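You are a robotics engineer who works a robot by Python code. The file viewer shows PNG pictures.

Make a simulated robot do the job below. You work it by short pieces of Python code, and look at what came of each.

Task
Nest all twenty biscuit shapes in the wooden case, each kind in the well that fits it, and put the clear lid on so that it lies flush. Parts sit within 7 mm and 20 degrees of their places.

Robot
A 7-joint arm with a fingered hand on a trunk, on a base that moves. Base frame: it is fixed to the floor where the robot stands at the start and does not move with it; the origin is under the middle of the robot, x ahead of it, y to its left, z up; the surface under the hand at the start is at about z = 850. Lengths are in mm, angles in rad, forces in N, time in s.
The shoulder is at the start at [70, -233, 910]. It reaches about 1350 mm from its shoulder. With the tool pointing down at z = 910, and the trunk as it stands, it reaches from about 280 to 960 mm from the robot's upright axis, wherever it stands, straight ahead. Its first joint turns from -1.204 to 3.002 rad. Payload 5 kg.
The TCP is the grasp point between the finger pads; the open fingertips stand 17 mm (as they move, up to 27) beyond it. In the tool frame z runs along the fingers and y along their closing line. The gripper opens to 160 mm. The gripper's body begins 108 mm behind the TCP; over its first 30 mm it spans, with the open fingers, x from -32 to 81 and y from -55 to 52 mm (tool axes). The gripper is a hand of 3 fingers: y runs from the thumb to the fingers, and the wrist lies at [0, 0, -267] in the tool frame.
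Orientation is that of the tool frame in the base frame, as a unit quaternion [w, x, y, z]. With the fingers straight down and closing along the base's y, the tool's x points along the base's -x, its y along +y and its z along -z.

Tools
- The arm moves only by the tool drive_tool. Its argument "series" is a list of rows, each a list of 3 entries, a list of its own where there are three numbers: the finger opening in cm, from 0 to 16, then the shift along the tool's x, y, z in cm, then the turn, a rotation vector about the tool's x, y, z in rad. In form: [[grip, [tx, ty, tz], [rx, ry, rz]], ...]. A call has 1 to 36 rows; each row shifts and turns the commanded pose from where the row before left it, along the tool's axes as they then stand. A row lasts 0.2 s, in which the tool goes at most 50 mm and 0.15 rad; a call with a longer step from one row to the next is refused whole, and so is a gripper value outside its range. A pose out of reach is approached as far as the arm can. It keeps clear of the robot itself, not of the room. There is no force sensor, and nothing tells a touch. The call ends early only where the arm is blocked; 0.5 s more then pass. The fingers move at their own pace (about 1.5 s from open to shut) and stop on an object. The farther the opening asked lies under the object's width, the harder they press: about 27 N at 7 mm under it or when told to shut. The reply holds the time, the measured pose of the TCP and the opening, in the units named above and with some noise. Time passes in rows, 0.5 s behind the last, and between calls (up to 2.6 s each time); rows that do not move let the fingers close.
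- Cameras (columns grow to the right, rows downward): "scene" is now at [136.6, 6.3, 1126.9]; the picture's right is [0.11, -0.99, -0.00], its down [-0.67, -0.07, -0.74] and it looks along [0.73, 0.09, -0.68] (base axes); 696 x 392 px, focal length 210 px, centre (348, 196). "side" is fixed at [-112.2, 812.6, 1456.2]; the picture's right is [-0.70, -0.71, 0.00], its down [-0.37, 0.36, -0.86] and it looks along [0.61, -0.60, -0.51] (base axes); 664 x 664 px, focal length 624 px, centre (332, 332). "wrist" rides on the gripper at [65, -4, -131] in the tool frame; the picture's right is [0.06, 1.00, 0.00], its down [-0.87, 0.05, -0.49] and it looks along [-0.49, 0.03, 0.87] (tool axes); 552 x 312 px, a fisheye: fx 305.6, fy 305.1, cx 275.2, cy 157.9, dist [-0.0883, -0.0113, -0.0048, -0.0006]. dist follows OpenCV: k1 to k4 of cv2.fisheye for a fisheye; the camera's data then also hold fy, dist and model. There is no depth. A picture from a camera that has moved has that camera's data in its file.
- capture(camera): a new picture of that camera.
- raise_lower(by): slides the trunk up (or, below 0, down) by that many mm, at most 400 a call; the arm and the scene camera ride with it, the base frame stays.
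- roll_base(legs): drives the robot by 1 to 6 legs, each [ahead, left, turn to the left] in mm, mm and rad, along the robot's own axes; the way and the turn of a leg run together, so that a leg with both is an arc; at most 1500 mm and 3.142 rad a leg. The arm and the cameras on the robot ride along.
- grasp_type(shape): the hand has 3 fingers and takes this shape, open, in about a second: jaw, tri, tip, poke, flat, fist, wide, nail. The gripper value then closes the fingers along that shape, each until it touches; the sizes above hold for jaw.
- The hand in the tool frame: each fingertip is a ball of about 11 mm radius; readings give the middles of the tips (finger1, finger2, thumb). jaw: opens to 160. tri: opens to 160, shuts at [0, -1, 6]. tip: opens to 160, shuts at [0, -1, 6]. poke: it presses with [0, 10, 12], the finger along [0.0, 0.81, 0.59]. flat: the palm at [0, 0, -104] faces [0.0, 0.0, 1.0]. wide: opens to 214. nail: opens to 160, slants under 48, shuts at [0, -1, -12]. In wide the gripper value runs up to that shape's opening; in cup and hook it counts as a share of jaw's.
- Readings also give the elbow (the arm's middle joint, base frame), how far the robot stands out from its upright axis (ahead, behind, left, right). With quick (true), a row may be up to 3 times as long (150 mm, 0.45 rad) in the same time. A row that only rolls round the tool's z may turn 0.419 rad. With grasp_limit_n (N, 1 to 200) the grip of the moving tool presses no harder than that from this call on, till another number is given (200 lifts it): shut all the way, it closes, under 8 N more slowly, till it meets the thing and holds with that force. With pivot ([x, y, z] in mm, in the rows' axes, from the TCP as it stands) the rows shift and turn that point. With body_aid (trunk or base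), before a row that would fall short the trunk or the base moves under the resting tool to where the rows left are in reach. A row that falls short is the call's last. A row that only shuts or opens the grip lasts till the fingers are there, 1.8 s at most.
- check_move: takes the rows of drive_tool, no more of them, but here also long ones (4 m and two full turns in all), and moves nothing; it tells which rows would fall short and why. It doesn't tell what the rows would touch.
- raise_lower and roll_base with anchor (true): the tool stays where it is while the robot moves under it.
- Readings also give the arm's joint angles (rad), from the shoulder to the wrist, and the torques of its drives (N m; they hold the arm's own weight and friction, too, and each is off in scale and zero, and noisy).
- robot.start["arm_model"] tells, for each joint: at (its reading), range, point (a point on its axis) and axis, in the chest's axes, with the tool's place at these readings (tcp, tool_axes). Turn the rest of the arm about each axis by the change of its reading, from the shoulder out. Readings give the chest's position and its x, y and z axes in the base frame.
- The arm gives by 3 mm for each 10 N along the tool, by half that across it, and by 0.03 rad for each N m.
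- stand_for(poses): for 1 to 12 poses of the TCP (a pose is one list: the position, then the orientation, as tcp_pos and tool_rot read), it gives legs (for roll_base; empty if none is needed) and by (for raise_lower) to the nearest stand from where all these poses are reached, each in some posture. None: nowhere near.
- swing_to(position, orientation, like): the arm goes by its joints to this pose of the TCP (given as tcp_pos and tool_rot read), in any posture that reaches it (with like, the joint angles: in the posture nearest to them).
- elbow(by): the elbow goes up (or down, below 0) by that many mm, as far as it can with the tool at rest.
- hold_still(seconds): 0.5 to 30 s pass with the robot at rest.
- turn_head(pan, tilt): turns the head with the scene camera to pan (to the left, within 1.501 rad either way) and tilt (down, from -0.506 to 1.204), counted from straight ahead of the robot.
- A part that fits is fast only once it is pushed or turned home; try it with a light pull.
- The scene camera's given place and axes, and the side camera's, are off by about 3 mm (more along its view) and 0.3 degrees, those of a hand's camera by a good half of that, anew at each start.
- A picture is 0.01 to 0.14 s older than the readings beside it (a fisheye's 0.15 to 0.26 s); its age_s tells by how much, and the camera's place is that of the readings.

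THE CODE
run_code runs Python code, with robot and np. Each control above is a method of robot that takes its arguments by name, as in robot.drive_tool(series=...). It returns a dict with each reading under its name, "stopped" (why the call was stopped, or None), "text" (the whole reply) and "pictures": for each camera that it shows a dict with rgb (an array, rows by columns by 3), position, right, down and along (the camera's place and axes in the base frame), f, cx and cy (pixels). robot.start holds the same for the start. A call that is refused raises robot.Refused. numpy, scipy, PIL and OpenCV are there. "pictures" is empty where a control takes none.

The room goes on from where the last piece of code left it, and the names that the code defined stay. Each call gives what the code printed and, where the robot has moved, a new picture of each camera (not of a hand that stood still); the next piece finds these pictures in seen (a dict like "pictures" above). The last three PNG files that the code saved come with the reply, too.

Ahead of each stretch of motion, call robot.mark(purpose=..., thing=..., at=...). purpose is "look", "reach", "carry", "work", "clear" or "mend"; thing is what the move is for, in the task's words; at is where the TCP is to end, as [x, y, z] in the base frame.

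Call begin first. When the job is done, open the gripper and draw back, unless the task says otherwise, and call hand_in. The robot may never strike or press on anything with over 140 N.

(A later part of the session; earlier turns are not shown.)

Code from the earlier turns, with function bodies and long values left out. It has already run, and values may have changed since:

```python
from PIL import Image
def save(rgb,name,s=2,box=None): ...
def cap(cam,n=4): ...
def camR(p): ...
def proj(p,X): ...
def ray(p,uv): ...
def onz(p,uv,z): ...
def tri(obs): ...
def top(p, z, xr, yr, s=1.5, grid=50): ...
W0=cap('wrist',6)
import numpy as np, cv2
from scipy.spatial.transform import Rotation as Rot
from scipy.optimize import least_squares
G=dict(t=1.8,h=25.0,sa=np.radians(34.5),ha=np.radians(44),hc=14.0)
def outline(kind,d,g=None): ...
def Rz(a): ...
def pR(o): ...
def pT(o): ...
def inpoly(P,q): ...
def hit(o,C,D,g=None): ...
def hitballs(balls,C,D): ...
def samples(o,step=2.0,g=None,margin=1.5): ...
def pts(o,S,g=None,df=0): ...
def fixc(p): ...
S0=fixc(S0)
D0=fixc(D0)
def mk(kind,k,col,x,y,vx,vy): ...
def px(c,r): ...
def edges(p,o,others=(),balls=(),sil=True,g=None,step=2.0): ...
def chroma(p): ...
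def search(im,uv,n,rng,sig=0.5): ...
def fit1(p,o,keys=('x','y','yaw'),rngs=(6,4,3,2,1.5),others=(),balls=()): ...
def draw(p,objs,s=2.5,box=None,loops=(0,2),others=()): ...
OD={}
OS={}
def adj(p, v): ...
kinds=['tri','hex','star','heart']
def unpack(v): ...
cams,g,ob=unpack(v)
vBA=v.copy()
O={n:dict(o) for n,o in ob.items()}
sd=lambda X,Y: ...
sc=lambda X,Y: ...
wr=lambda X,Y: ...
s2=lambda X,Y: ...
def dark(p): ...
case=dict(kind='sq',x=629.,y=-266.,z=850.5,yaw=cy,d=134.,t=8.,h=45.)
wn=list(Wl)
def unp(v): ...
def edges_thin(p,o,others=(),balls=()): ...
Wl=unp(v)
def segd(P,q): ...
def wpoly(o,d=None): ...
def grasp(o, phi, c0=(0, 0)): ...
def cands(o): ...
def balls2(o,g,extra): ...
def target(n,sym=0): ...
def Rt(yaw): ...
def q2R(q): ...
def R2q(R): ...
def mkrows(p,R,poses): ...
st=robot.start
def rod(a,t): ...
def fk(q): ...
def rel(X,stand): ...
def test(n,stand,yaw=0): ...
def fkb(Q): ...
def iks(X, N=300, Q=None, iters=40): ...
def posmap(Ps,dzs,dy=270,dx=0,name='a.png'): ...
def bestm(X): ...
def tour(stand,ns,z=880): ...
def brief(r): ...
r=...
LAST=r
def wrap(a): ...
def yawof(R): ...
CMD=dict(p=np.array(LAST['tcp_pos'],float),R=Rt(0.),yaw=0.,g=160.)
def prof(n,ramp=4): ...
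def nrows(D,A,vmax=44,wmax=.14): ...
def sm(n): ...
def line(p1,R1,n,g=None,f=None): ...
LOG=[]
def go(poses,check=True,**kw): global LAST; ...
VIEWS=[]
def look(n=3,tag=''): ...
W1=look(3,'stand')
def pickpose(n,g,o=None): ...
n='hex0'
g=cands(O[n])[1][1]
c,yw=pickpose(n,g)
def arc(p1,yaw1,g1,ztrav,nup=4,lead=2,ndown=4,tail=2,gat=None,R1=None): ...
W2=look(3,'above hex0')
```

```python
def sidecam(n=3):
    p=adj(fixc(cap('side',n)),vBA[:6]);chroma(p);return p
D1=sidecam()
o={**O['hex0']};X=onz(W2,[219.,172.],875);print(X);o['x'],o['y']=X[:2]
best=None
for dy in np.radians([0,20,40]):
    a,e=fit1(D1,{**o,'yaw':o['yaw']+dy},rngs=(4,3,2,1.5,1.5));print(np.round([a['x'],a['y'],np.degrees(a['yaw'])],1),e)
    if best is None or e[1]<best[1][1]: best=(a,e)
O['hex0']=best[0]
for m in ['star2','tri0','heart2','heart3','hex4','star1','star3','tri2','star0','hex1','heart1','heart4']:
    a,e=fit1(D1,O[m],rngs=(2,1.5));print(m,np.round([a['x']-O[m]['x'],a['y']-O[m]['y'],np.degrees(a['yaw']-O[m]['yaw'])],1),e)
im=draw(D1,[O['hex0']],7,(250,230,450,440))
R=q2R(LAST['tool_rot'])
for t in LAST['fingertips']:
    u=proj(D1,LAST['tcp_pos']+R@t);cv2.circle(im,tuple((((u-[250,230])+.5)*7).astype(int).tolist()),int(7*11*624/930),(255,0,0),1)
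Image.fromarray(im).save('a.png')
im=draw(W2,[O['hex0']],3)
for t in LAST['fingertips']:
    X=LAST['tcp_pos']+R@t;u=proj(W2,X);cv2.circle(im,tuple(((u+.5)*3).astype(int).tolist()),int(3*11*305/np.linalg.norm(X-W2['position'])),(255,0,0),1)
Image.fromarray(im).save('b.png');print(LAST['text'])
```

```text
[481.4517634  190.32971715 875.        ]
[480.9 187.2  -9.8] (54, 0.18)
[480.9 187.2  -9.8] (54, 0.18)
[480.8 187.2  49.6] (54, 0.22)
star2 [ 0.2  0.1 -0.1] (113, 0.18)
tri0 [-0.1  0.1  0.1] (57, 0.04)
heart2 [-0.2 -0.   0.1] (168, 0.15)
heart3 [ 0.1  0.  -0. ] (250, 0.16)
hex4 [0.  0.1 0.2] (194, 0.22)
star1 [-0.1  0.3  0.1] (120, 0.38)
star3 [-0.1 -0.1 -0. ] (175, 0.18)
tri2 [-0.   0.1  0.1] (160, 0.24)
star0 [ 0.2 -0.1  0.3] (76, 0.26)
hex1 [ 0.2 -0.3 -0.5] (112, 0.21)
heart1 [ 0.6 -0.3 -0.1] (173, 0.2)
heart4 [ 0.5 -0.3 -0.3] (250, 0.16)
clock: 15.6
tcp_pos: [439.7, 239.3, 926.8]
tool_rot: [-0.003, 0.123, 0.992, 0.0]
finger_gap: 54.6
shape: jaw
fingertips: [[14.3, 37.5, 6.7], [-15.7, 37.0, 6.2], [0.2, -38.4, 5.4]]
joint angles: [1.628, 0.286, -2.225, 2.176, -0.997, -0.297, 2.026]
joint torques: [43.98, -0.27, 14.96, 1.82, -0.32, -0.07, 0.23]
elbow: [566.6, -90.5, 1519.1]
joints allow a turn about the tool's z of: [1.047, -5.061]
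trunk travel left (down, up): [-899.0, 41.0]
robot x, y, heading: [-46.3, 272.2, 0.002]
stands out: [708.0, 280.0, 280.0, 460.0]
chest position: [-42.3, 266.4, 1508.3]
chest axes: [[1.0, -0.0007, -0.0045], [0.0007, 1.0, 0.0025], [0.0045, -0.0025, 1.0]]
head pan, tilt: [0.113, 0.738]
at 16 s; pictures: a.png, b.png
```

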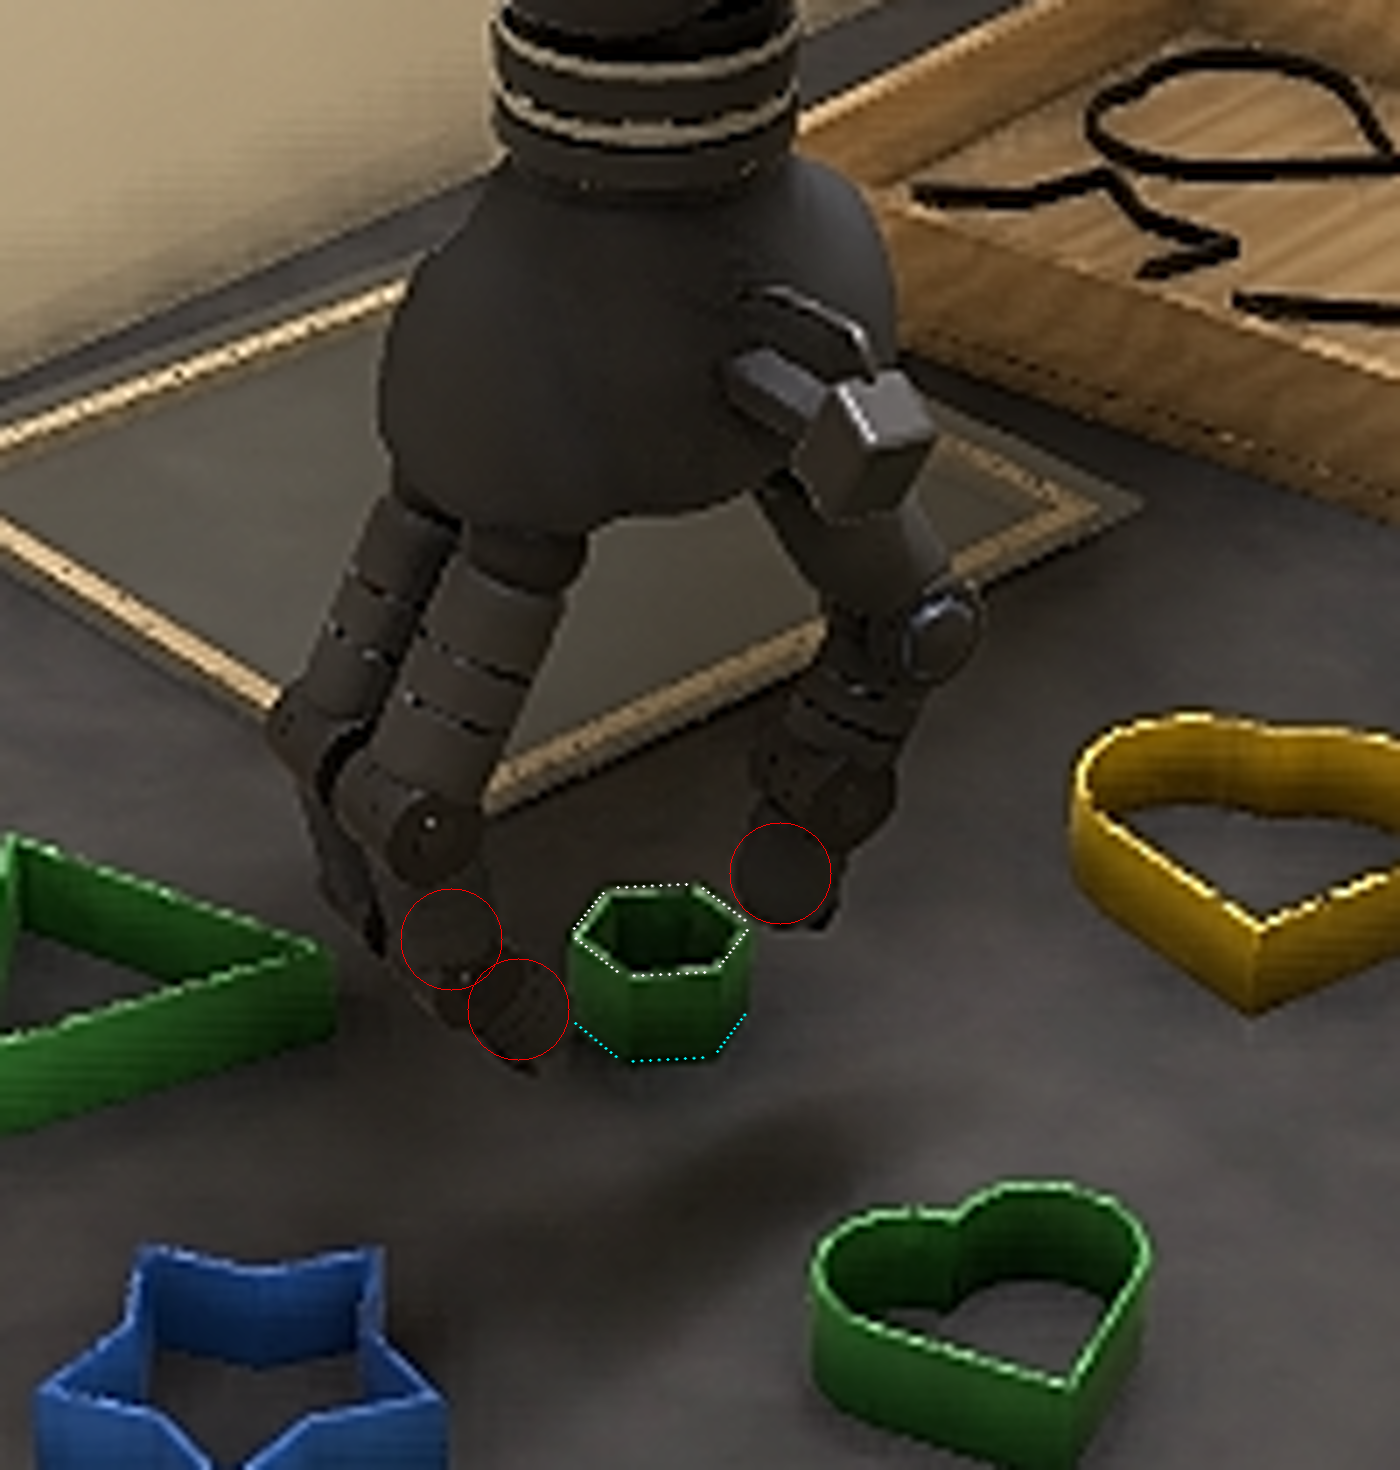

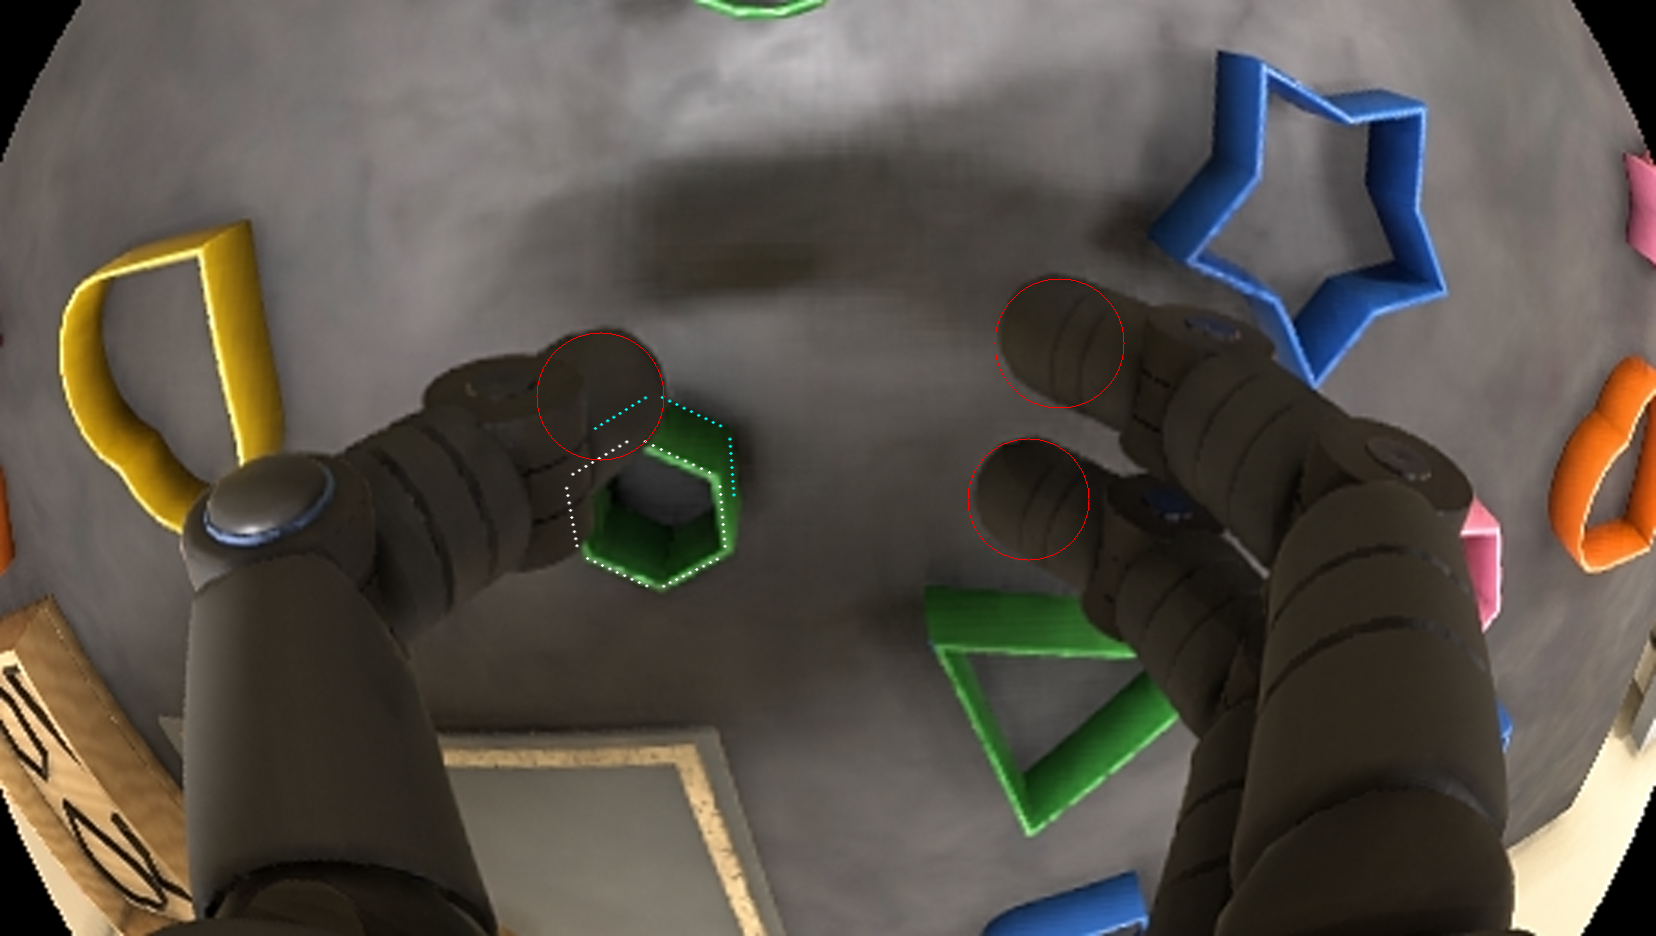

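```python
# nominal camera mount in the tool frame, from the pictures and readings
for p in(W0,W1,W2):
    R=q2R(p['last']['tool_rot']);print((R.T@(p['position']-p['last']['tcp_pos'])).round(2),(camR(p)@R).round(4).tolist())
MP=np.array([65.,-4,-131]);MR=camR(W0)@q2R(st['tool_rot'])
def toolcam(p): return {**p,'position':MP,'right':MR[0],'down':MR[1],'along':MR[2]}
def onx(p,uv,x):
    q=toolcam(p);d=ray(q,np.array(uv)/3-.5);return (MP+d*(x-MP[0])/d[0]).round(1)
R=q2R(LAST['tool_rot'])
for nm,a,b in(('f1 PIP',(1397,458),(425,830)),('th PIP',(268,497),(940,632))):
    X,e=tri([(W2,np.array(a)/3-.5),(D1,np.array(b)/7-.5+[250,230])]);print(nm,(R.T@(X-LAST['tcp_pos'])).round(1),e)
for x in(12,14,16):
    print(x,'55: f1 DIP',onx(W2,(1210,327),15+x),'f2 DIP',onx(W2,(1168,497),-15+x),'PIP',onx(W2,(1397,458),15+x+1),'th DIP',onx(W2,(500,382),x),'PIP',onx(W2,(268,497),x+2))
    print(x,'160: f1 DIP',onx(W0,(1385,362),15+x),'PIP',onx(W0,(1455,482),15+x+1),'th DIP',onx(W0,(287,380),x),'PIP',onx(W0,(245,500),x+2))
g_=np.clip(W2['rgb'],0,255);save(255*(g_/255)**.5,'a.png',3.3)
g_=np.clip(D1['rgb'],0,255);save(255*(g_/255)**.5,'b.png',10,(275,270,405,400))
```

```text
[  65.8    -4.84 -130.41] [[0.0615, 0.9981, -0.0001], [-0.8699, 0.0535, -0.4903], [-0.4894, 0.0302, 0.8716]]
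[  64.66   -3.34 -131.18] [[0.0605, 0.9982, 0.0011], [-0.869, 0.0532, -0.4919], [-0.4911, 0.0288, 0.8706]]
[  64.73   -4.14 -131.31] [[0.0631, 0.998, 0.0008], [-0.8685, 0.0554, -0.4927], [-0.4917, 0.0304, 0.8702]]
f1 PIP [ 26.7  65.5 -53.8] [array([0.7, 2. ]), array([0.4, 0.4])]
th PIP [ 13.9 -68.2 -54.2] [array([-1.5,  0. ]), array([-0.4,  0.2])]
12 55: f1 DIP [ 27.   55.2 -12.3] f2 DIP [ -3.   55.5 -11.1] PIP [ 28.   64.5 -53.8] th DIP [ 12.  -48.9 -13.9] PIP [ 14.  -68.  -52.8]
12 160: f1 DIP [ 27.   88.2 -16.3] PIP [ 28.   71.7 -58.7] th DIP [ 12.  -88.8 -14.6] PIP [ 14.  -71.2 -54. ]
14 55: f1 DIP [ 29.   52.1 -18.5] f2 DIP [ -1.   53.8 -14.6] PIP [ 30.   60.8 -58. ] th DIP [ 14.  -47.2 -18.3] PIP [ 16.  -65.5 -55.9]
14 160: f1 DIP [ 29.   83.4 -22.4] PIP [ 30.   67.6 -62.6] th DIP [ 14.  -85.6 -19. ] PIP [ 16.  -68.6 -57. ]
16 55: f1 DIP [ 31.   49.  -24.8] f2 DIP [  1.   52.  -18.1] PIP [ 32.   57.1 -62.1] th DIP [ 16.  -45.5 -22.7] PIP [ 18. -63. -59.]
16 160: f1 DIP [ 31.   78.5 -28.4] PIP [ 32.   63.5 -66.5] th DIP [ 16.  -82.4 -23.4] PIP [ 18. -66. -60.]
at 16 s; pictures: a.png, b.png
```

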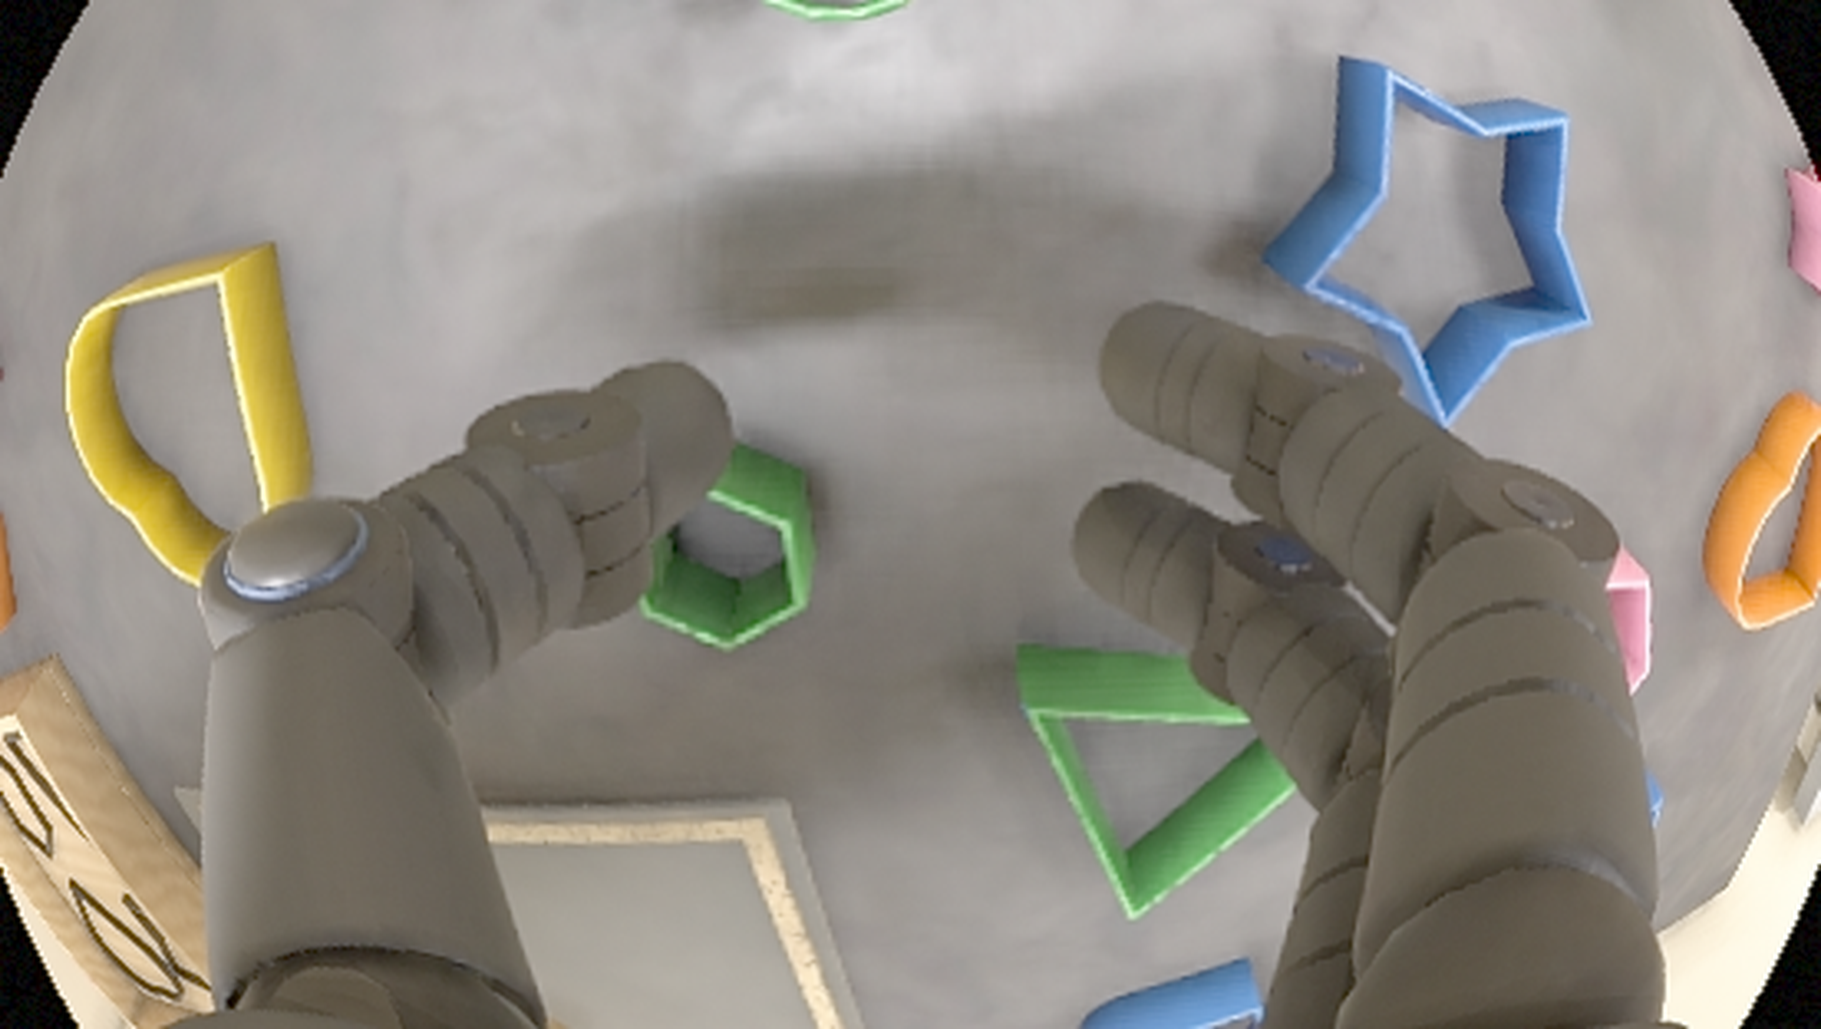

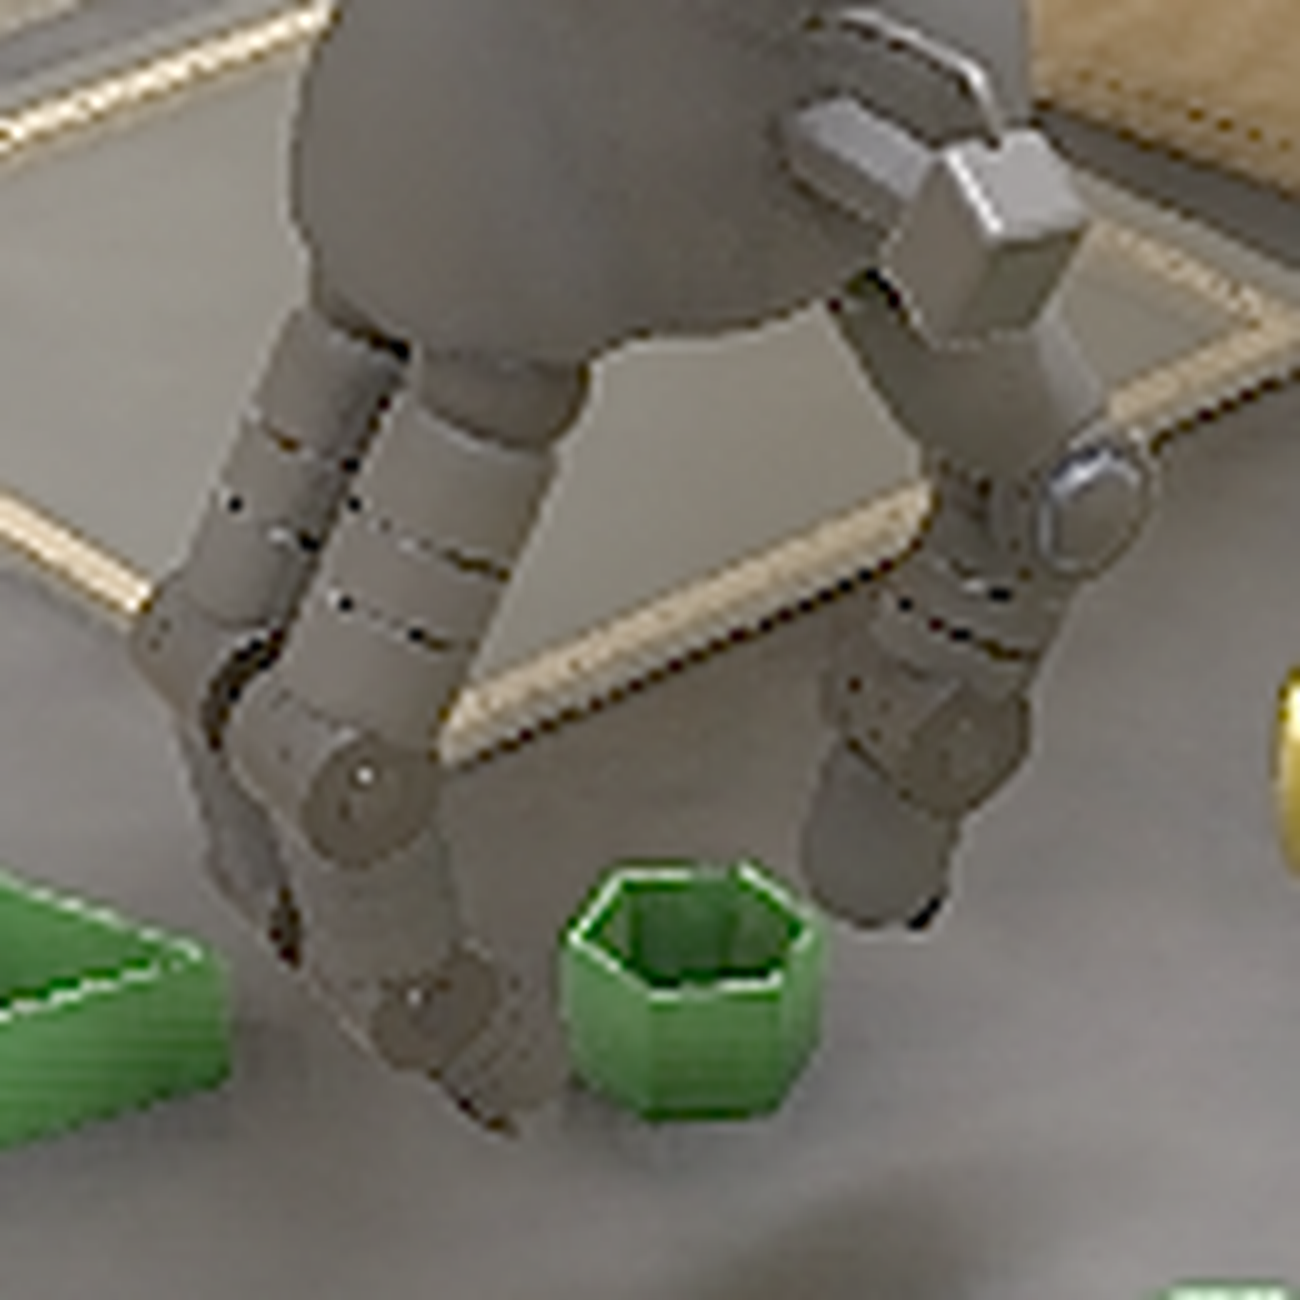

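```python
from scipy.ndimage import gaussian_filter1d
def fingerpts(tips):
    out=[]
    for i,t in enumerate(np.array(tips,float)):
        s=abs(t[1]);sg=1 if i<2 else -1
        a=np.radians(45-(s-37)*50/53) if i<2 else np.radians(29-(s-38)*39/54);Ln=25.5 if i<2 else 22
        dip=t+[0,sg*Ln*np.sin(a),-Ln*np.cos(a)]
        pip=np.array([t[0],sg*(64.5+(s-37)*.135),-54]) if i<2 else np.array([t[0],-68-(s-38)*.06,-53])
        out.append((t,dip,pip,np.array([t[0],sg*40,-112.])))
    return out
def fballs(tips,P,R,mask=True):
    B=[]
    for t,dip,pip,mcp in fingerpts(tips):
        for s in np.linspace(0,1,7): B.append((t+(dip-t)*s,(11.7+s*1.5) if mask else 11+s*1.))
        for s in np.linspace(0,1,8)[1:]: B.append((dip+(pip-dip)*s,15 if mask else 12.5))
        if mask:
            for s in np.linspace(0,1,8)[1:]: B.append((pip+(mcp-pip)*s,17))
            for q in(dip,pip): B+=[(q+[7,0,0],13),(q-[7,0,0],13)]
    return [(P+R@b,r) for b,r in B]
MP0=np.array([65.,-4,-131]);MR0=np.array([[0.0617,0.9981,0.0006],[-0.8691,0.054,-0.4916],[-0.4907,0.0298,0.8708]]);U,_,V=np.linalg.svd(MR0);MR0=U@V
def toolpose(p):
    Ra=q2R(p['last']['tool_rot']);Rb=camR(p).T@MR0;R=Rot.from_matrix([Ra,Rb]).mean().as_matrix()
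    return (np.array(p['last']['tcp_pos'])+p['position']-R@MP0)/2,R
def wcam(p,he,dv=np.zeros(6)):
    if 'tp' not in p: p['tp']=toolpose(p)
    P,R=p['tp'];P=P+dv[:3];R=Rot.from_rotvec(dv[3:]).as_matrix()@R
    q=dict(p);q['position']=P+R@(MP0+he[:3]);M=MR0@Rot.from_rotvec(he[3:6]).as_matrix().T@R.T;q['right'],q['down'],q['along']=M;q['P']=P;q['R']=R;return q
def wb(q): return fballs(q['tips'],q['P'],q['R'])
D0['objs']={n:dict(ob[n]) for n in OD};S0['objs']=D0['objs']
O['hex0b']=dict(O['hex0']);O['hex0']=dict(ob['hex0'])
names=list(O);cur={n:dict(O[n]) for n in names}
wv=[W0,W1,W2];wn_=[['hex2','heart0','heart2','tri4','hex4'],['tri4','hex4','heart3','heart2','tri0'],['heart4','star3','tri4','hex0b','heart3','heart1','heart2']]
NB=12+6+18+11
v=np.r_[vBA[:12],np.zeros(24),vBA[18:29],np.ravel([[cur[n]['x'],cur[n]['y'],cur[n]['yaw']] for n in names])]
def unpack(v):
    cams=[adj(D0,v[:6]),adj(S0,v[6:12]),adj({**D0,'rgb':D1['rgb'],'chr':D1['chr']},v[:6])]+[wcam(p,v[12:18],v[18+6*i:24+6*i]) for i,p in enumerate(wv)]
    u=v[36:];g=dict(h=u[1],t=u[2],sa=u[3],ha=u[4],hc=u[5])
    ob={n:{**cur[n],'z':u[0],'d':u[6+kinds.index(cur[n]['kind'])]+u[10]*cur[n]['k'],'x':u[11+3*i],'y':u[12+3*i],'yaw':u[13+3*i]} for i,n in enumerate(names)}
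    return cams,g,ob
sig=np.r_[[3,3,5,.005,.005,.005]*2,[1.7,1.7,2,.003,.003,.003],[.5,.5,.5,.0012,.0012,.0012]*3]
vis=[list(OD),list(OS),['hex0b']]+wn_
for it,rng in enumerate((4,3,2,1.5)):
    cams,g,ob2=unpack(v);M=[]
    for ci,p in enumerate(cams):
        for n in vis[ci]:
            S,uv,nn=edges(p,ob2[n],balls=wb(p) if ci>2 else (),g=g,step=3)
            if len(uv)<5: continue
            m,b=search(chroma(p),uv,nn,rng if ci>2 else 1.5);k=b>6
            M.append((ci,n,tuple(a[k] for a in S),m[k],nn[k]))
    def f(v):
        cams,g,ob=unpack(v)
        return np.r_[np.concatenate([((proj(cams[ci],pts(ob[n],S,g))-m)*nn).sum(1) for ci,n,S,m,nn in M]),v[:36]/sig*.5]
    r=least_squares(f,v,loss='soft_l1',f_scale=.5,x_scale='jac',max_nfev=8);v=r.x
print(np.median(abs(r.fun)),np.round(v[:36]/sig,1),np.round(v[36:47],3))
cams,g,ob2=unpack(v);vBA2=v.copy();HE=v[12:18].copy();print(HE)
for n in names: print(n,np.round([ob2[n]['x']-O[n]['x'],ob2[n]['y']-O[n]['y'],np.degrees(ob2[n]['yaw']-O[n]['yaw'])],1),end='; ')
q=cams[5];im=draw(q,[ob2[n] for n in wn_[2]],3.3,loops=(0,1,2,3))
for b,rr in wb(q):
    u=proj(q,b);cv2.circle(im,tuple(((u+.5)*3.3).astype(int).tolist()),int(3.3*rr*305/np.linalg.norm(b-q['position'])),(255,0,0),1)
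Image.fromarray(im).save('a.png')
```

```text
0.1804973113257125 [ 0.1  0.4  0.8 -0.3  1.  -0.2  0.4  0.1  0.3  0.9 -0.5 -1.9 -0.4  0.8
 -0.5  1.1 -0.3  0.9 -0.2 -0.1  0.3 -1.4 -0.   0.2 -0.2  1.1  1.   0.1
  2.   0.4  0.3 -0.7 -1.9  0.1 -3.  -1.4] [8.53198e+02 2.44170e+01 2.16900e+00 6.29000e-01 7.80000e-01 1.46200e+01
 1.18660e+01 1.85970e+01 1.38710e+01 1.80590e+01 3.95500e+00]
[-6.60598107e-01  1.32003099e+00 -9.76396519e-01  3.21984327e-03
 -7.52421926e-04  2.71617759e-03]
star2 [-1.2  0.   0.2]; tri0 [-0.9 -0.2  0.1]; heart2 [-0.1  0.8  0. ]; heart3 [-0.8 -0.3 -0.1]; hex4 [-0.  -0.2 -0.2]; tri4 [0.3 0.4 0.1]; star1 [-0.3 -0.6  0.1]; star3 [ 0.3  0.6 -0.2]; hex0 [0.9 0.9 0.3]; tri2 [ 0.3 -0.7  0.1]; star0 [ 0.5 -0.2 -0.1]; hex1 [0.9 0.3 0.1]; heart1 [1.3 0.9 0.1]; heart4 [ 1.7  1.5 -0.2]; tri1 [ 2.4  1.6 -0. ]; tri3 [2.4 1.5 0.1]; hex3 [2.8 1.6 0.1]; star4 [3.1 1.7 0.1]; hex2 [1.7 4.5 0.1]; heart0 [ 1.4  4.8 -0.2]; hex0b [0.1 1.4 2.8];
at 16 s; pictures: a.png
```

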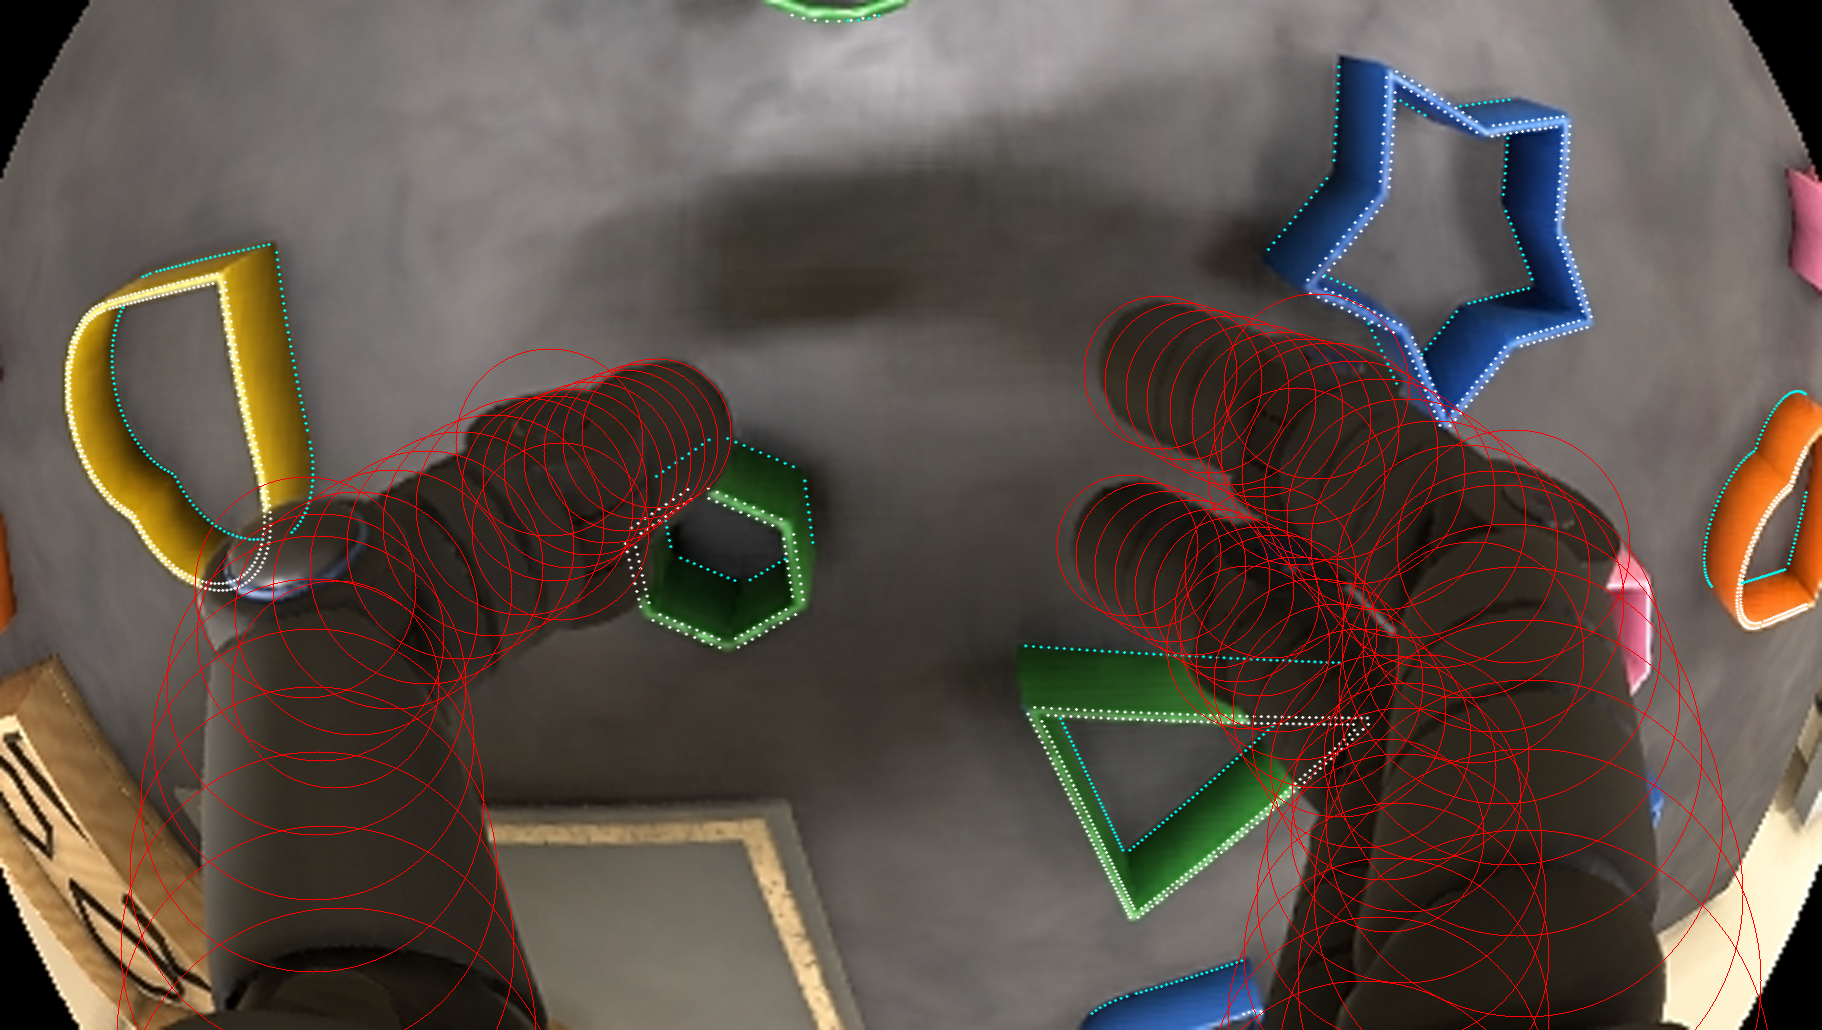

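```python
def lum(p):
    if 'lum' not in p: p['lum']=np.asarray(p['rgb'],float).mean(2)
    return p['lum']
def tcam(p,he):
    M=MR0@Rot.from_rotvec(he[3:6]).as_matrix().T;return {**p,'position':MP0+he[:3],'right':M[0],'down':M[1],'along':M[2]}
TM=[]
ims=[]
for p,tips,arcs in((W0,[[15,90.4,6],[-15,90.4,6],[0,-92,5]],[(150,290),(160,280),(-100,30)]),(W1,[[15,90.4,6],[-15,90.4,6],[0,-92,5]],[(150,290),(160,280),(-100,30)]),(W2,[[15,37.4,6.3],[-15,37.4,6.3],[0,-38.4,5.3]],[(130,285),(130,280),(-120,10)])):
    q=tcam(p,HE);im=cv2.resize(np.clip(255*(np.clip(p['rgb'],0,255)/255)**.6,0,255).astype(np.uint8),None,fx=3,fy=3,interpolation=cv2.INTER_CUBIC)
    for i,(t,ar) in enumerate(zip(tips,arcs)):
        t=np.array(t,float);a=np.radians(np.linspace(*ar,30));nn=np.c_[np.cos(a),np.sin(a)];c=proj(q,t);rr=11*305/np.linalg.norm(t-q['position'])
        m,b=search(-lum(p),c+rr*nn,nn,3.5);k=b>2.5;TM.append((p,t,i,m[k]))
        for u in m[k]: cv2.circle(im,tuple(((u+.5)*3).astype(int).tolist()),1,(255,0,0),-1)
    ims.append(im[250:620])
def tipres(he,rad):
    out=[]
    for p,t,i,m in TM:
        q=tcam(p,he);d=ray(q,m);w=t-q['position'];out.append(np.linalg.norm(np.cross(d,w),axis=1)-rad[int(i==2)])
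    return np.concatenate(out)
v=np.r_[vBA2,10.7,11.7]
def f2(v): return np.r_[f(v[:-2]),tipres(v[12:18],v[-2:])*1.0]
r=least_squares(f2,v,loss='soft_l1',f_scale=.5,x_scale='jac',max_nfev=12);v=r.x
print(np.round(v[:36]/sig,1),np.round(v[36:47],3),v[-2:],np.median(abs(tipres(v[12:18],v[-2:]))));print(v[12:18])
vBA3=v[:-2].copy()
Image.fromarray(np.vstack(ims)).save('a.png')
```

```text
[ 0.2  0.4  0.9 -0.3  1.1 -0.2  0.6  0.2  0.3  0.8 -0.5 -1.8 -0.5  0.4
 -0.5  1.4  0.   1.  -0.2 -0.1  0.3 -0.9 -0.2  0.3 -0.3  1.2  1.1  0.4
  1.9  0.3  0.5 -0.6 -2.2  0.6 -3.9 -1.5] [8.52983e+02 2.44160e+01 2.17200e+00 6.29000e-01 7.80000e-01 1.46150e+01
 1.18660e+01 1.86000e+01 1.38710e+01 1.80610e+01 3.95500e+00] [10.36636632 11.70082626] 0.13503184602605245
[-8.12406676e-01  6.11507876e-01 -9.65727221e-01  4.14823230e-03
  2.14385590e-05  3.05529897e-03]
at 16 s; pictures: a.png
```

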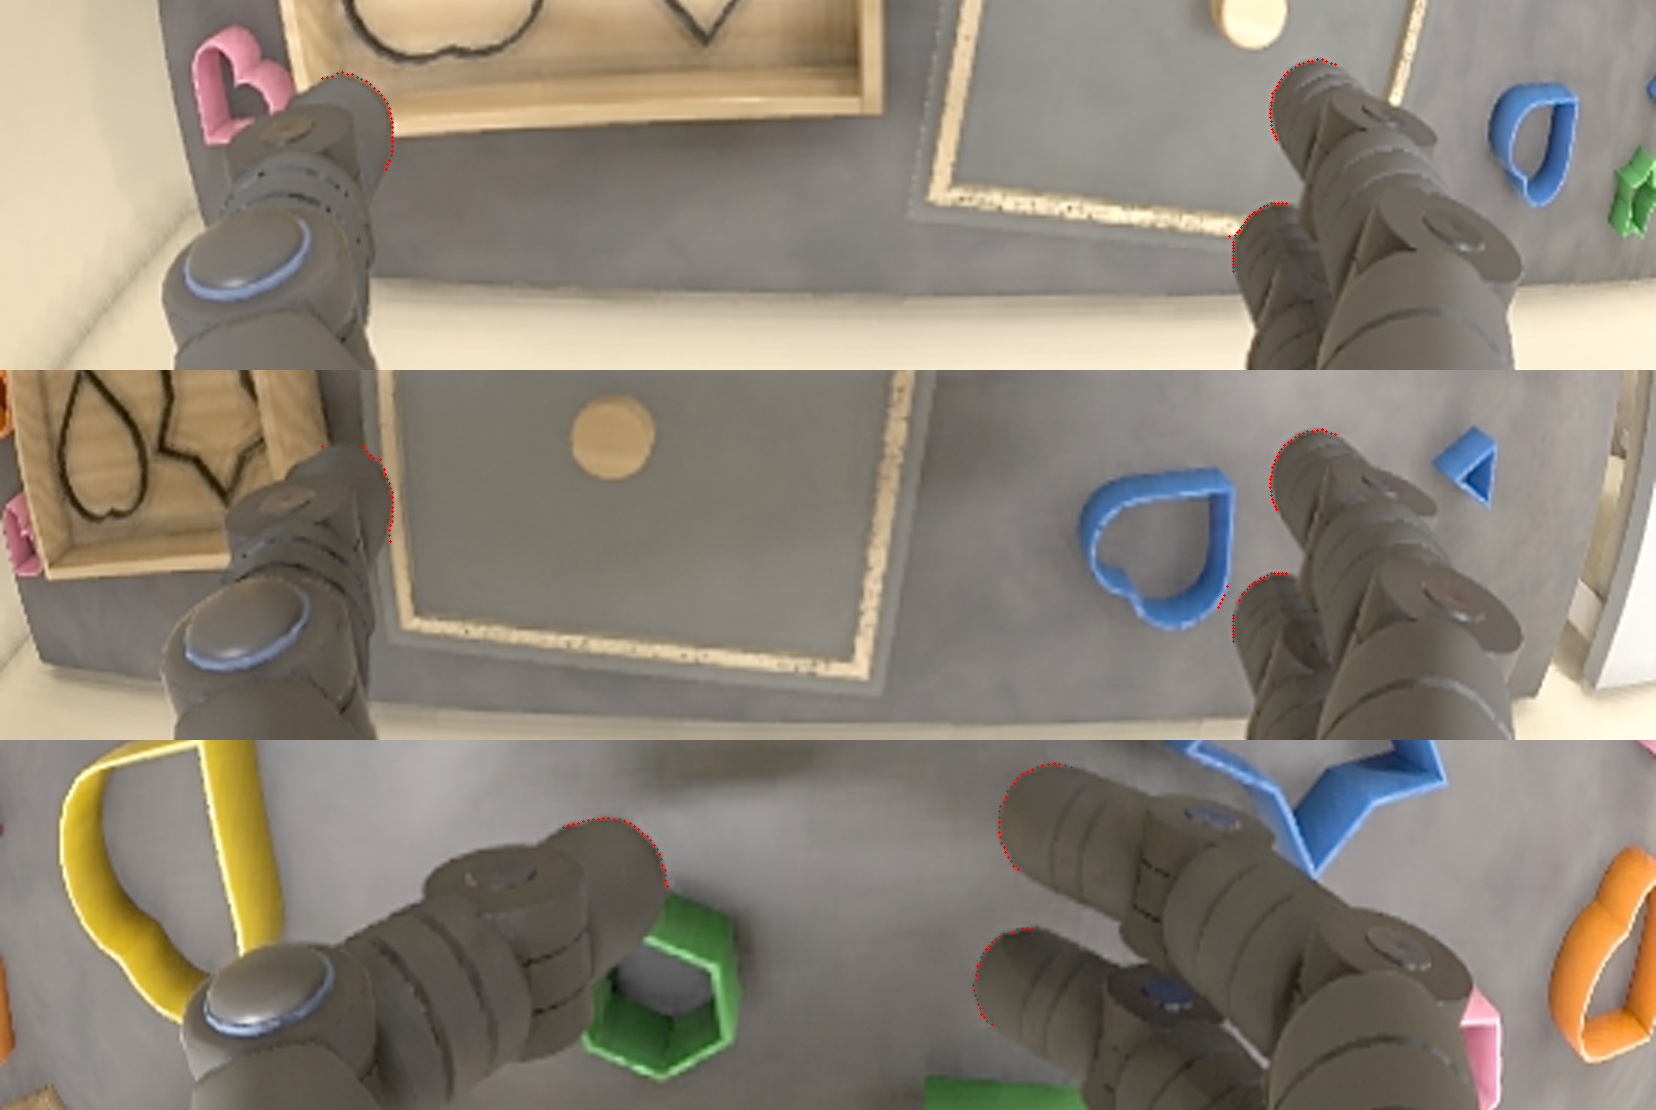

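```python
HE=vBA3[12:18].copy()
Wa=look(2,'again');print(Wa['position'],Wa['along'],W2['position'],W2['along'],Wa['age_s'])
def shift(a,b):
    return cv2.phaseCorrelate(chroma(a)[10:140,370:500],chroma(b)[10:140,370:500])
print(shift(W2,Wa))
for i in range(2):
    LAST=robot.hold_still(seconds=0.5);print(LAST['clock'],LAST['tcp_pos'],LAST['tool_rot'],LAST['fingertips'])
    Wb=look(2,'again');print(Wb['position'],Wb['along'],shift(W2,Wb))
```

```text
[ 376.7  251.  1058.5] [ 0.4791 -0.09   -0.8732] [ 376.7  251.  1058.5] [ 0.4791 -0.09   -0.8732] 0.239
((0.49565364180851645, 0.48519183535414356), 1.0059102897133296)
16.1 [439.7, 239.4, 926.8] [-0.003, 0.123, 0.992, 0.0] [[14.3, 37.5, 6.7], [-15.7, 37.0, 6.2], [0.2, -38.4, 5.4]]
[ 376.8  251.1 1058.4] [ 0.479  -0.0901 -0.8732] ((-0.7968526592629956, 1.3775241837887648), 1.0568609056810478)
16.6 [439.7, 239.4, 926.8] [-0.003, 0.123, 0.992, 0.0] [[14.3, 37.5, 6.7], [-15.7, 37.0, 6.2], [0.2, -38.4, 5.4]]
[ 376.8  251.1 1058.5] [ 0.479  -0.0901 -0.8733] ((-0.7879058705253925, 1.3114496570796206), 1.0727439800940803)
at 17 s; pictures: scene, wrist, side
```

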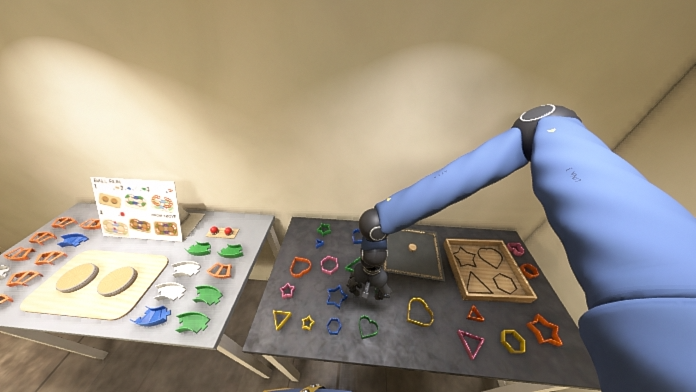

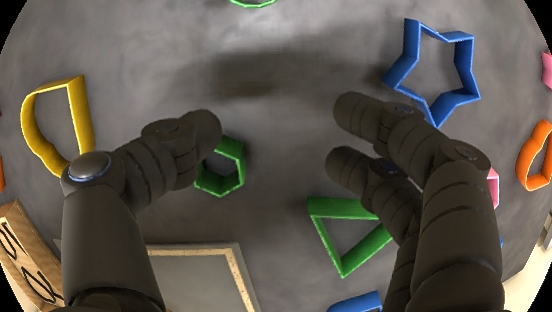

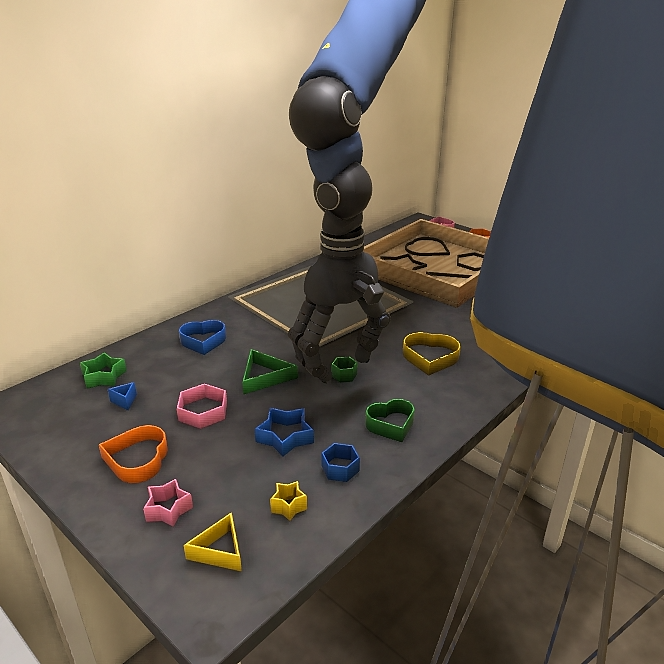

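```python
wv=[W0,W1,Wb];v=np.r_[vBA3,10.4,11.7]
sig=np.r_[[3,3,5,.005,.005,.005]*2,[1.7,1.7,2,.003,.003,.003],[.5,.5,.5,.0012,.0012,.0012],[1,1,1,.002,.002,.002],[.5,.5,.5,.0012,.0012,.0012]]
for it,rng in enumerate((3,2,1.5)):
    cams,g,ob2=unpack(v[:-2]);M=[]
    for ci,p in enumerate(cams):
        for n in vis[ci]:
            S,uv,nn=edges(p,ob2[n],balls=wb(p) if ci>2 else (),g=g,step=3)
            if len(uv)<5: continue
            m,b=search(chroma(p),uv,nn,rng if ci>2 else 1.5);k=b>6
            M.append((ci,n,tuple(a[k] for a in S),m[k],nn[k]))
    r=least_squares(f2,v,loss='soft_l1',f_scale=.5,x_scale='jac',max_nfev=8);v=r.x
print(np.round(v[:36]/sig,1),np.round(v[36:47],3),v[-2:]);print(v[12:18])
vBA3=v[:-2].copy();HE=v[12:18].copy();cams,g,ob2=unpack(vBA3);vBA[:12]=vBA3[:12]
# the edges in far, blurred views read slightly fat: keep sizes on a 4 mm step
G.update(h=24.3,t=2.1,sa=np.radians(36),ha=np.radians(44.8),hc=14.6)
for n in names: O[n]=dict(ob2[n]);O[n]['d']={'tri':11.75,'hex':18.5,'star':13.75,'heart':17.95}[O[n]['kind']]+4*O[n]['k']
O['hex0']=O.pop('hex0b');ZT=float(v[36]);print(ZT,O['hex0'])
Dc,Sc,Wc=cams[0],cams[1],cams[3];W1c=cams[4]
v=np.r_[Wl['star']['yaw'],ZT+6,6,2.5,np.ravel([[Wl[n]['x']+2,Wl[n]['y']+2,Wl[n]['d']] for n in wn])]
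case.update(z=ZT,x=case['x']+2,y=case['y']+2)
for rng in(3,2,1.5,1.5):
    ww=unp(v);M=[]
    for p in(Dc,Sc,Wc,W1c):
        for n in wn:
            S,uv,nn=edges_thin(p,ww[n],[case],wb(p) if 'P' in p else ())
            if len(uv)<4: continue
            m,b=search(dark(p),uv,nn,rng);k=b>10;M.append((p,n,tuple(a[k] for a in S),m[k],nn[k]))
    def fw(v):
        ww=unp(v); return np.r_[np.concatenate([((proj(p,pts(ww[n],S))-m)*nn).sum(1) for p,n,S,m,nn in M])]
    r=least_squares(fw,v,loss='soft_l1',f_scale=.5,x_scale='jac');v=r.x
print(np.degrees(v[0]),v[1:].round(1),np.median(abs(r.fun)))
Wl=unp(v)
Image.fromarray(np.hstack([draw(Wc,list(Wl.values())+[case],4.5,(60,0,320,160),loops=(0,1,2,3)),draw(W1c,list(Wl.values())+[case],4.5,(0,0,140,160),loops=(0,1,2,3))])).save('a.png')
```

```text
[ 0.2  0.4  1.4 -0.3  1.  -0.2  0.7 -0.1  0.5  0.8 -0.5 -1.9 -0.4  0.4
 -0.5  1.6 -0.3  1.1 -0.1 -0.1  0.  -0.6 -0.   0.2  0.6  0.5  0.5  0.1
  2.   0.5 -0.2 -0.  -0.1  0.8 -3.4 -1.1] [8.53181e+02 2.43390e+01 2.19100e+00 6.29000e-01 7.80000e-01 1.46190e+01
 1.18670e+01 1.85820e+01 1.38500e+01 1.80120e+01 3.94900e+00] [10.36002887 11.68536611]
[-0.66449238  0.72638756 -0.92931249  0.00475656 -0.00101962  0.00325702]
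853.1808487504923 {'kind': 'hex', 'k': 0, 'col': 'green', 'x': np.float64(481.5340586334444), 'y': np.float64(187.22009316928163), 'z': np.float64(853.1808487504923), 'yaw': np.float64(-0.11965106107598876), 'd': 18.5}
4.948835337133942 [ 860.9    5.9    3.2  680.9 -199.9   34.3  702.1 -320.7   38.6  575.1
 -331.8   38.8  551.8 -211.4   32.7] 0.21166852866370284
at 17 s; pictures: a.png
```

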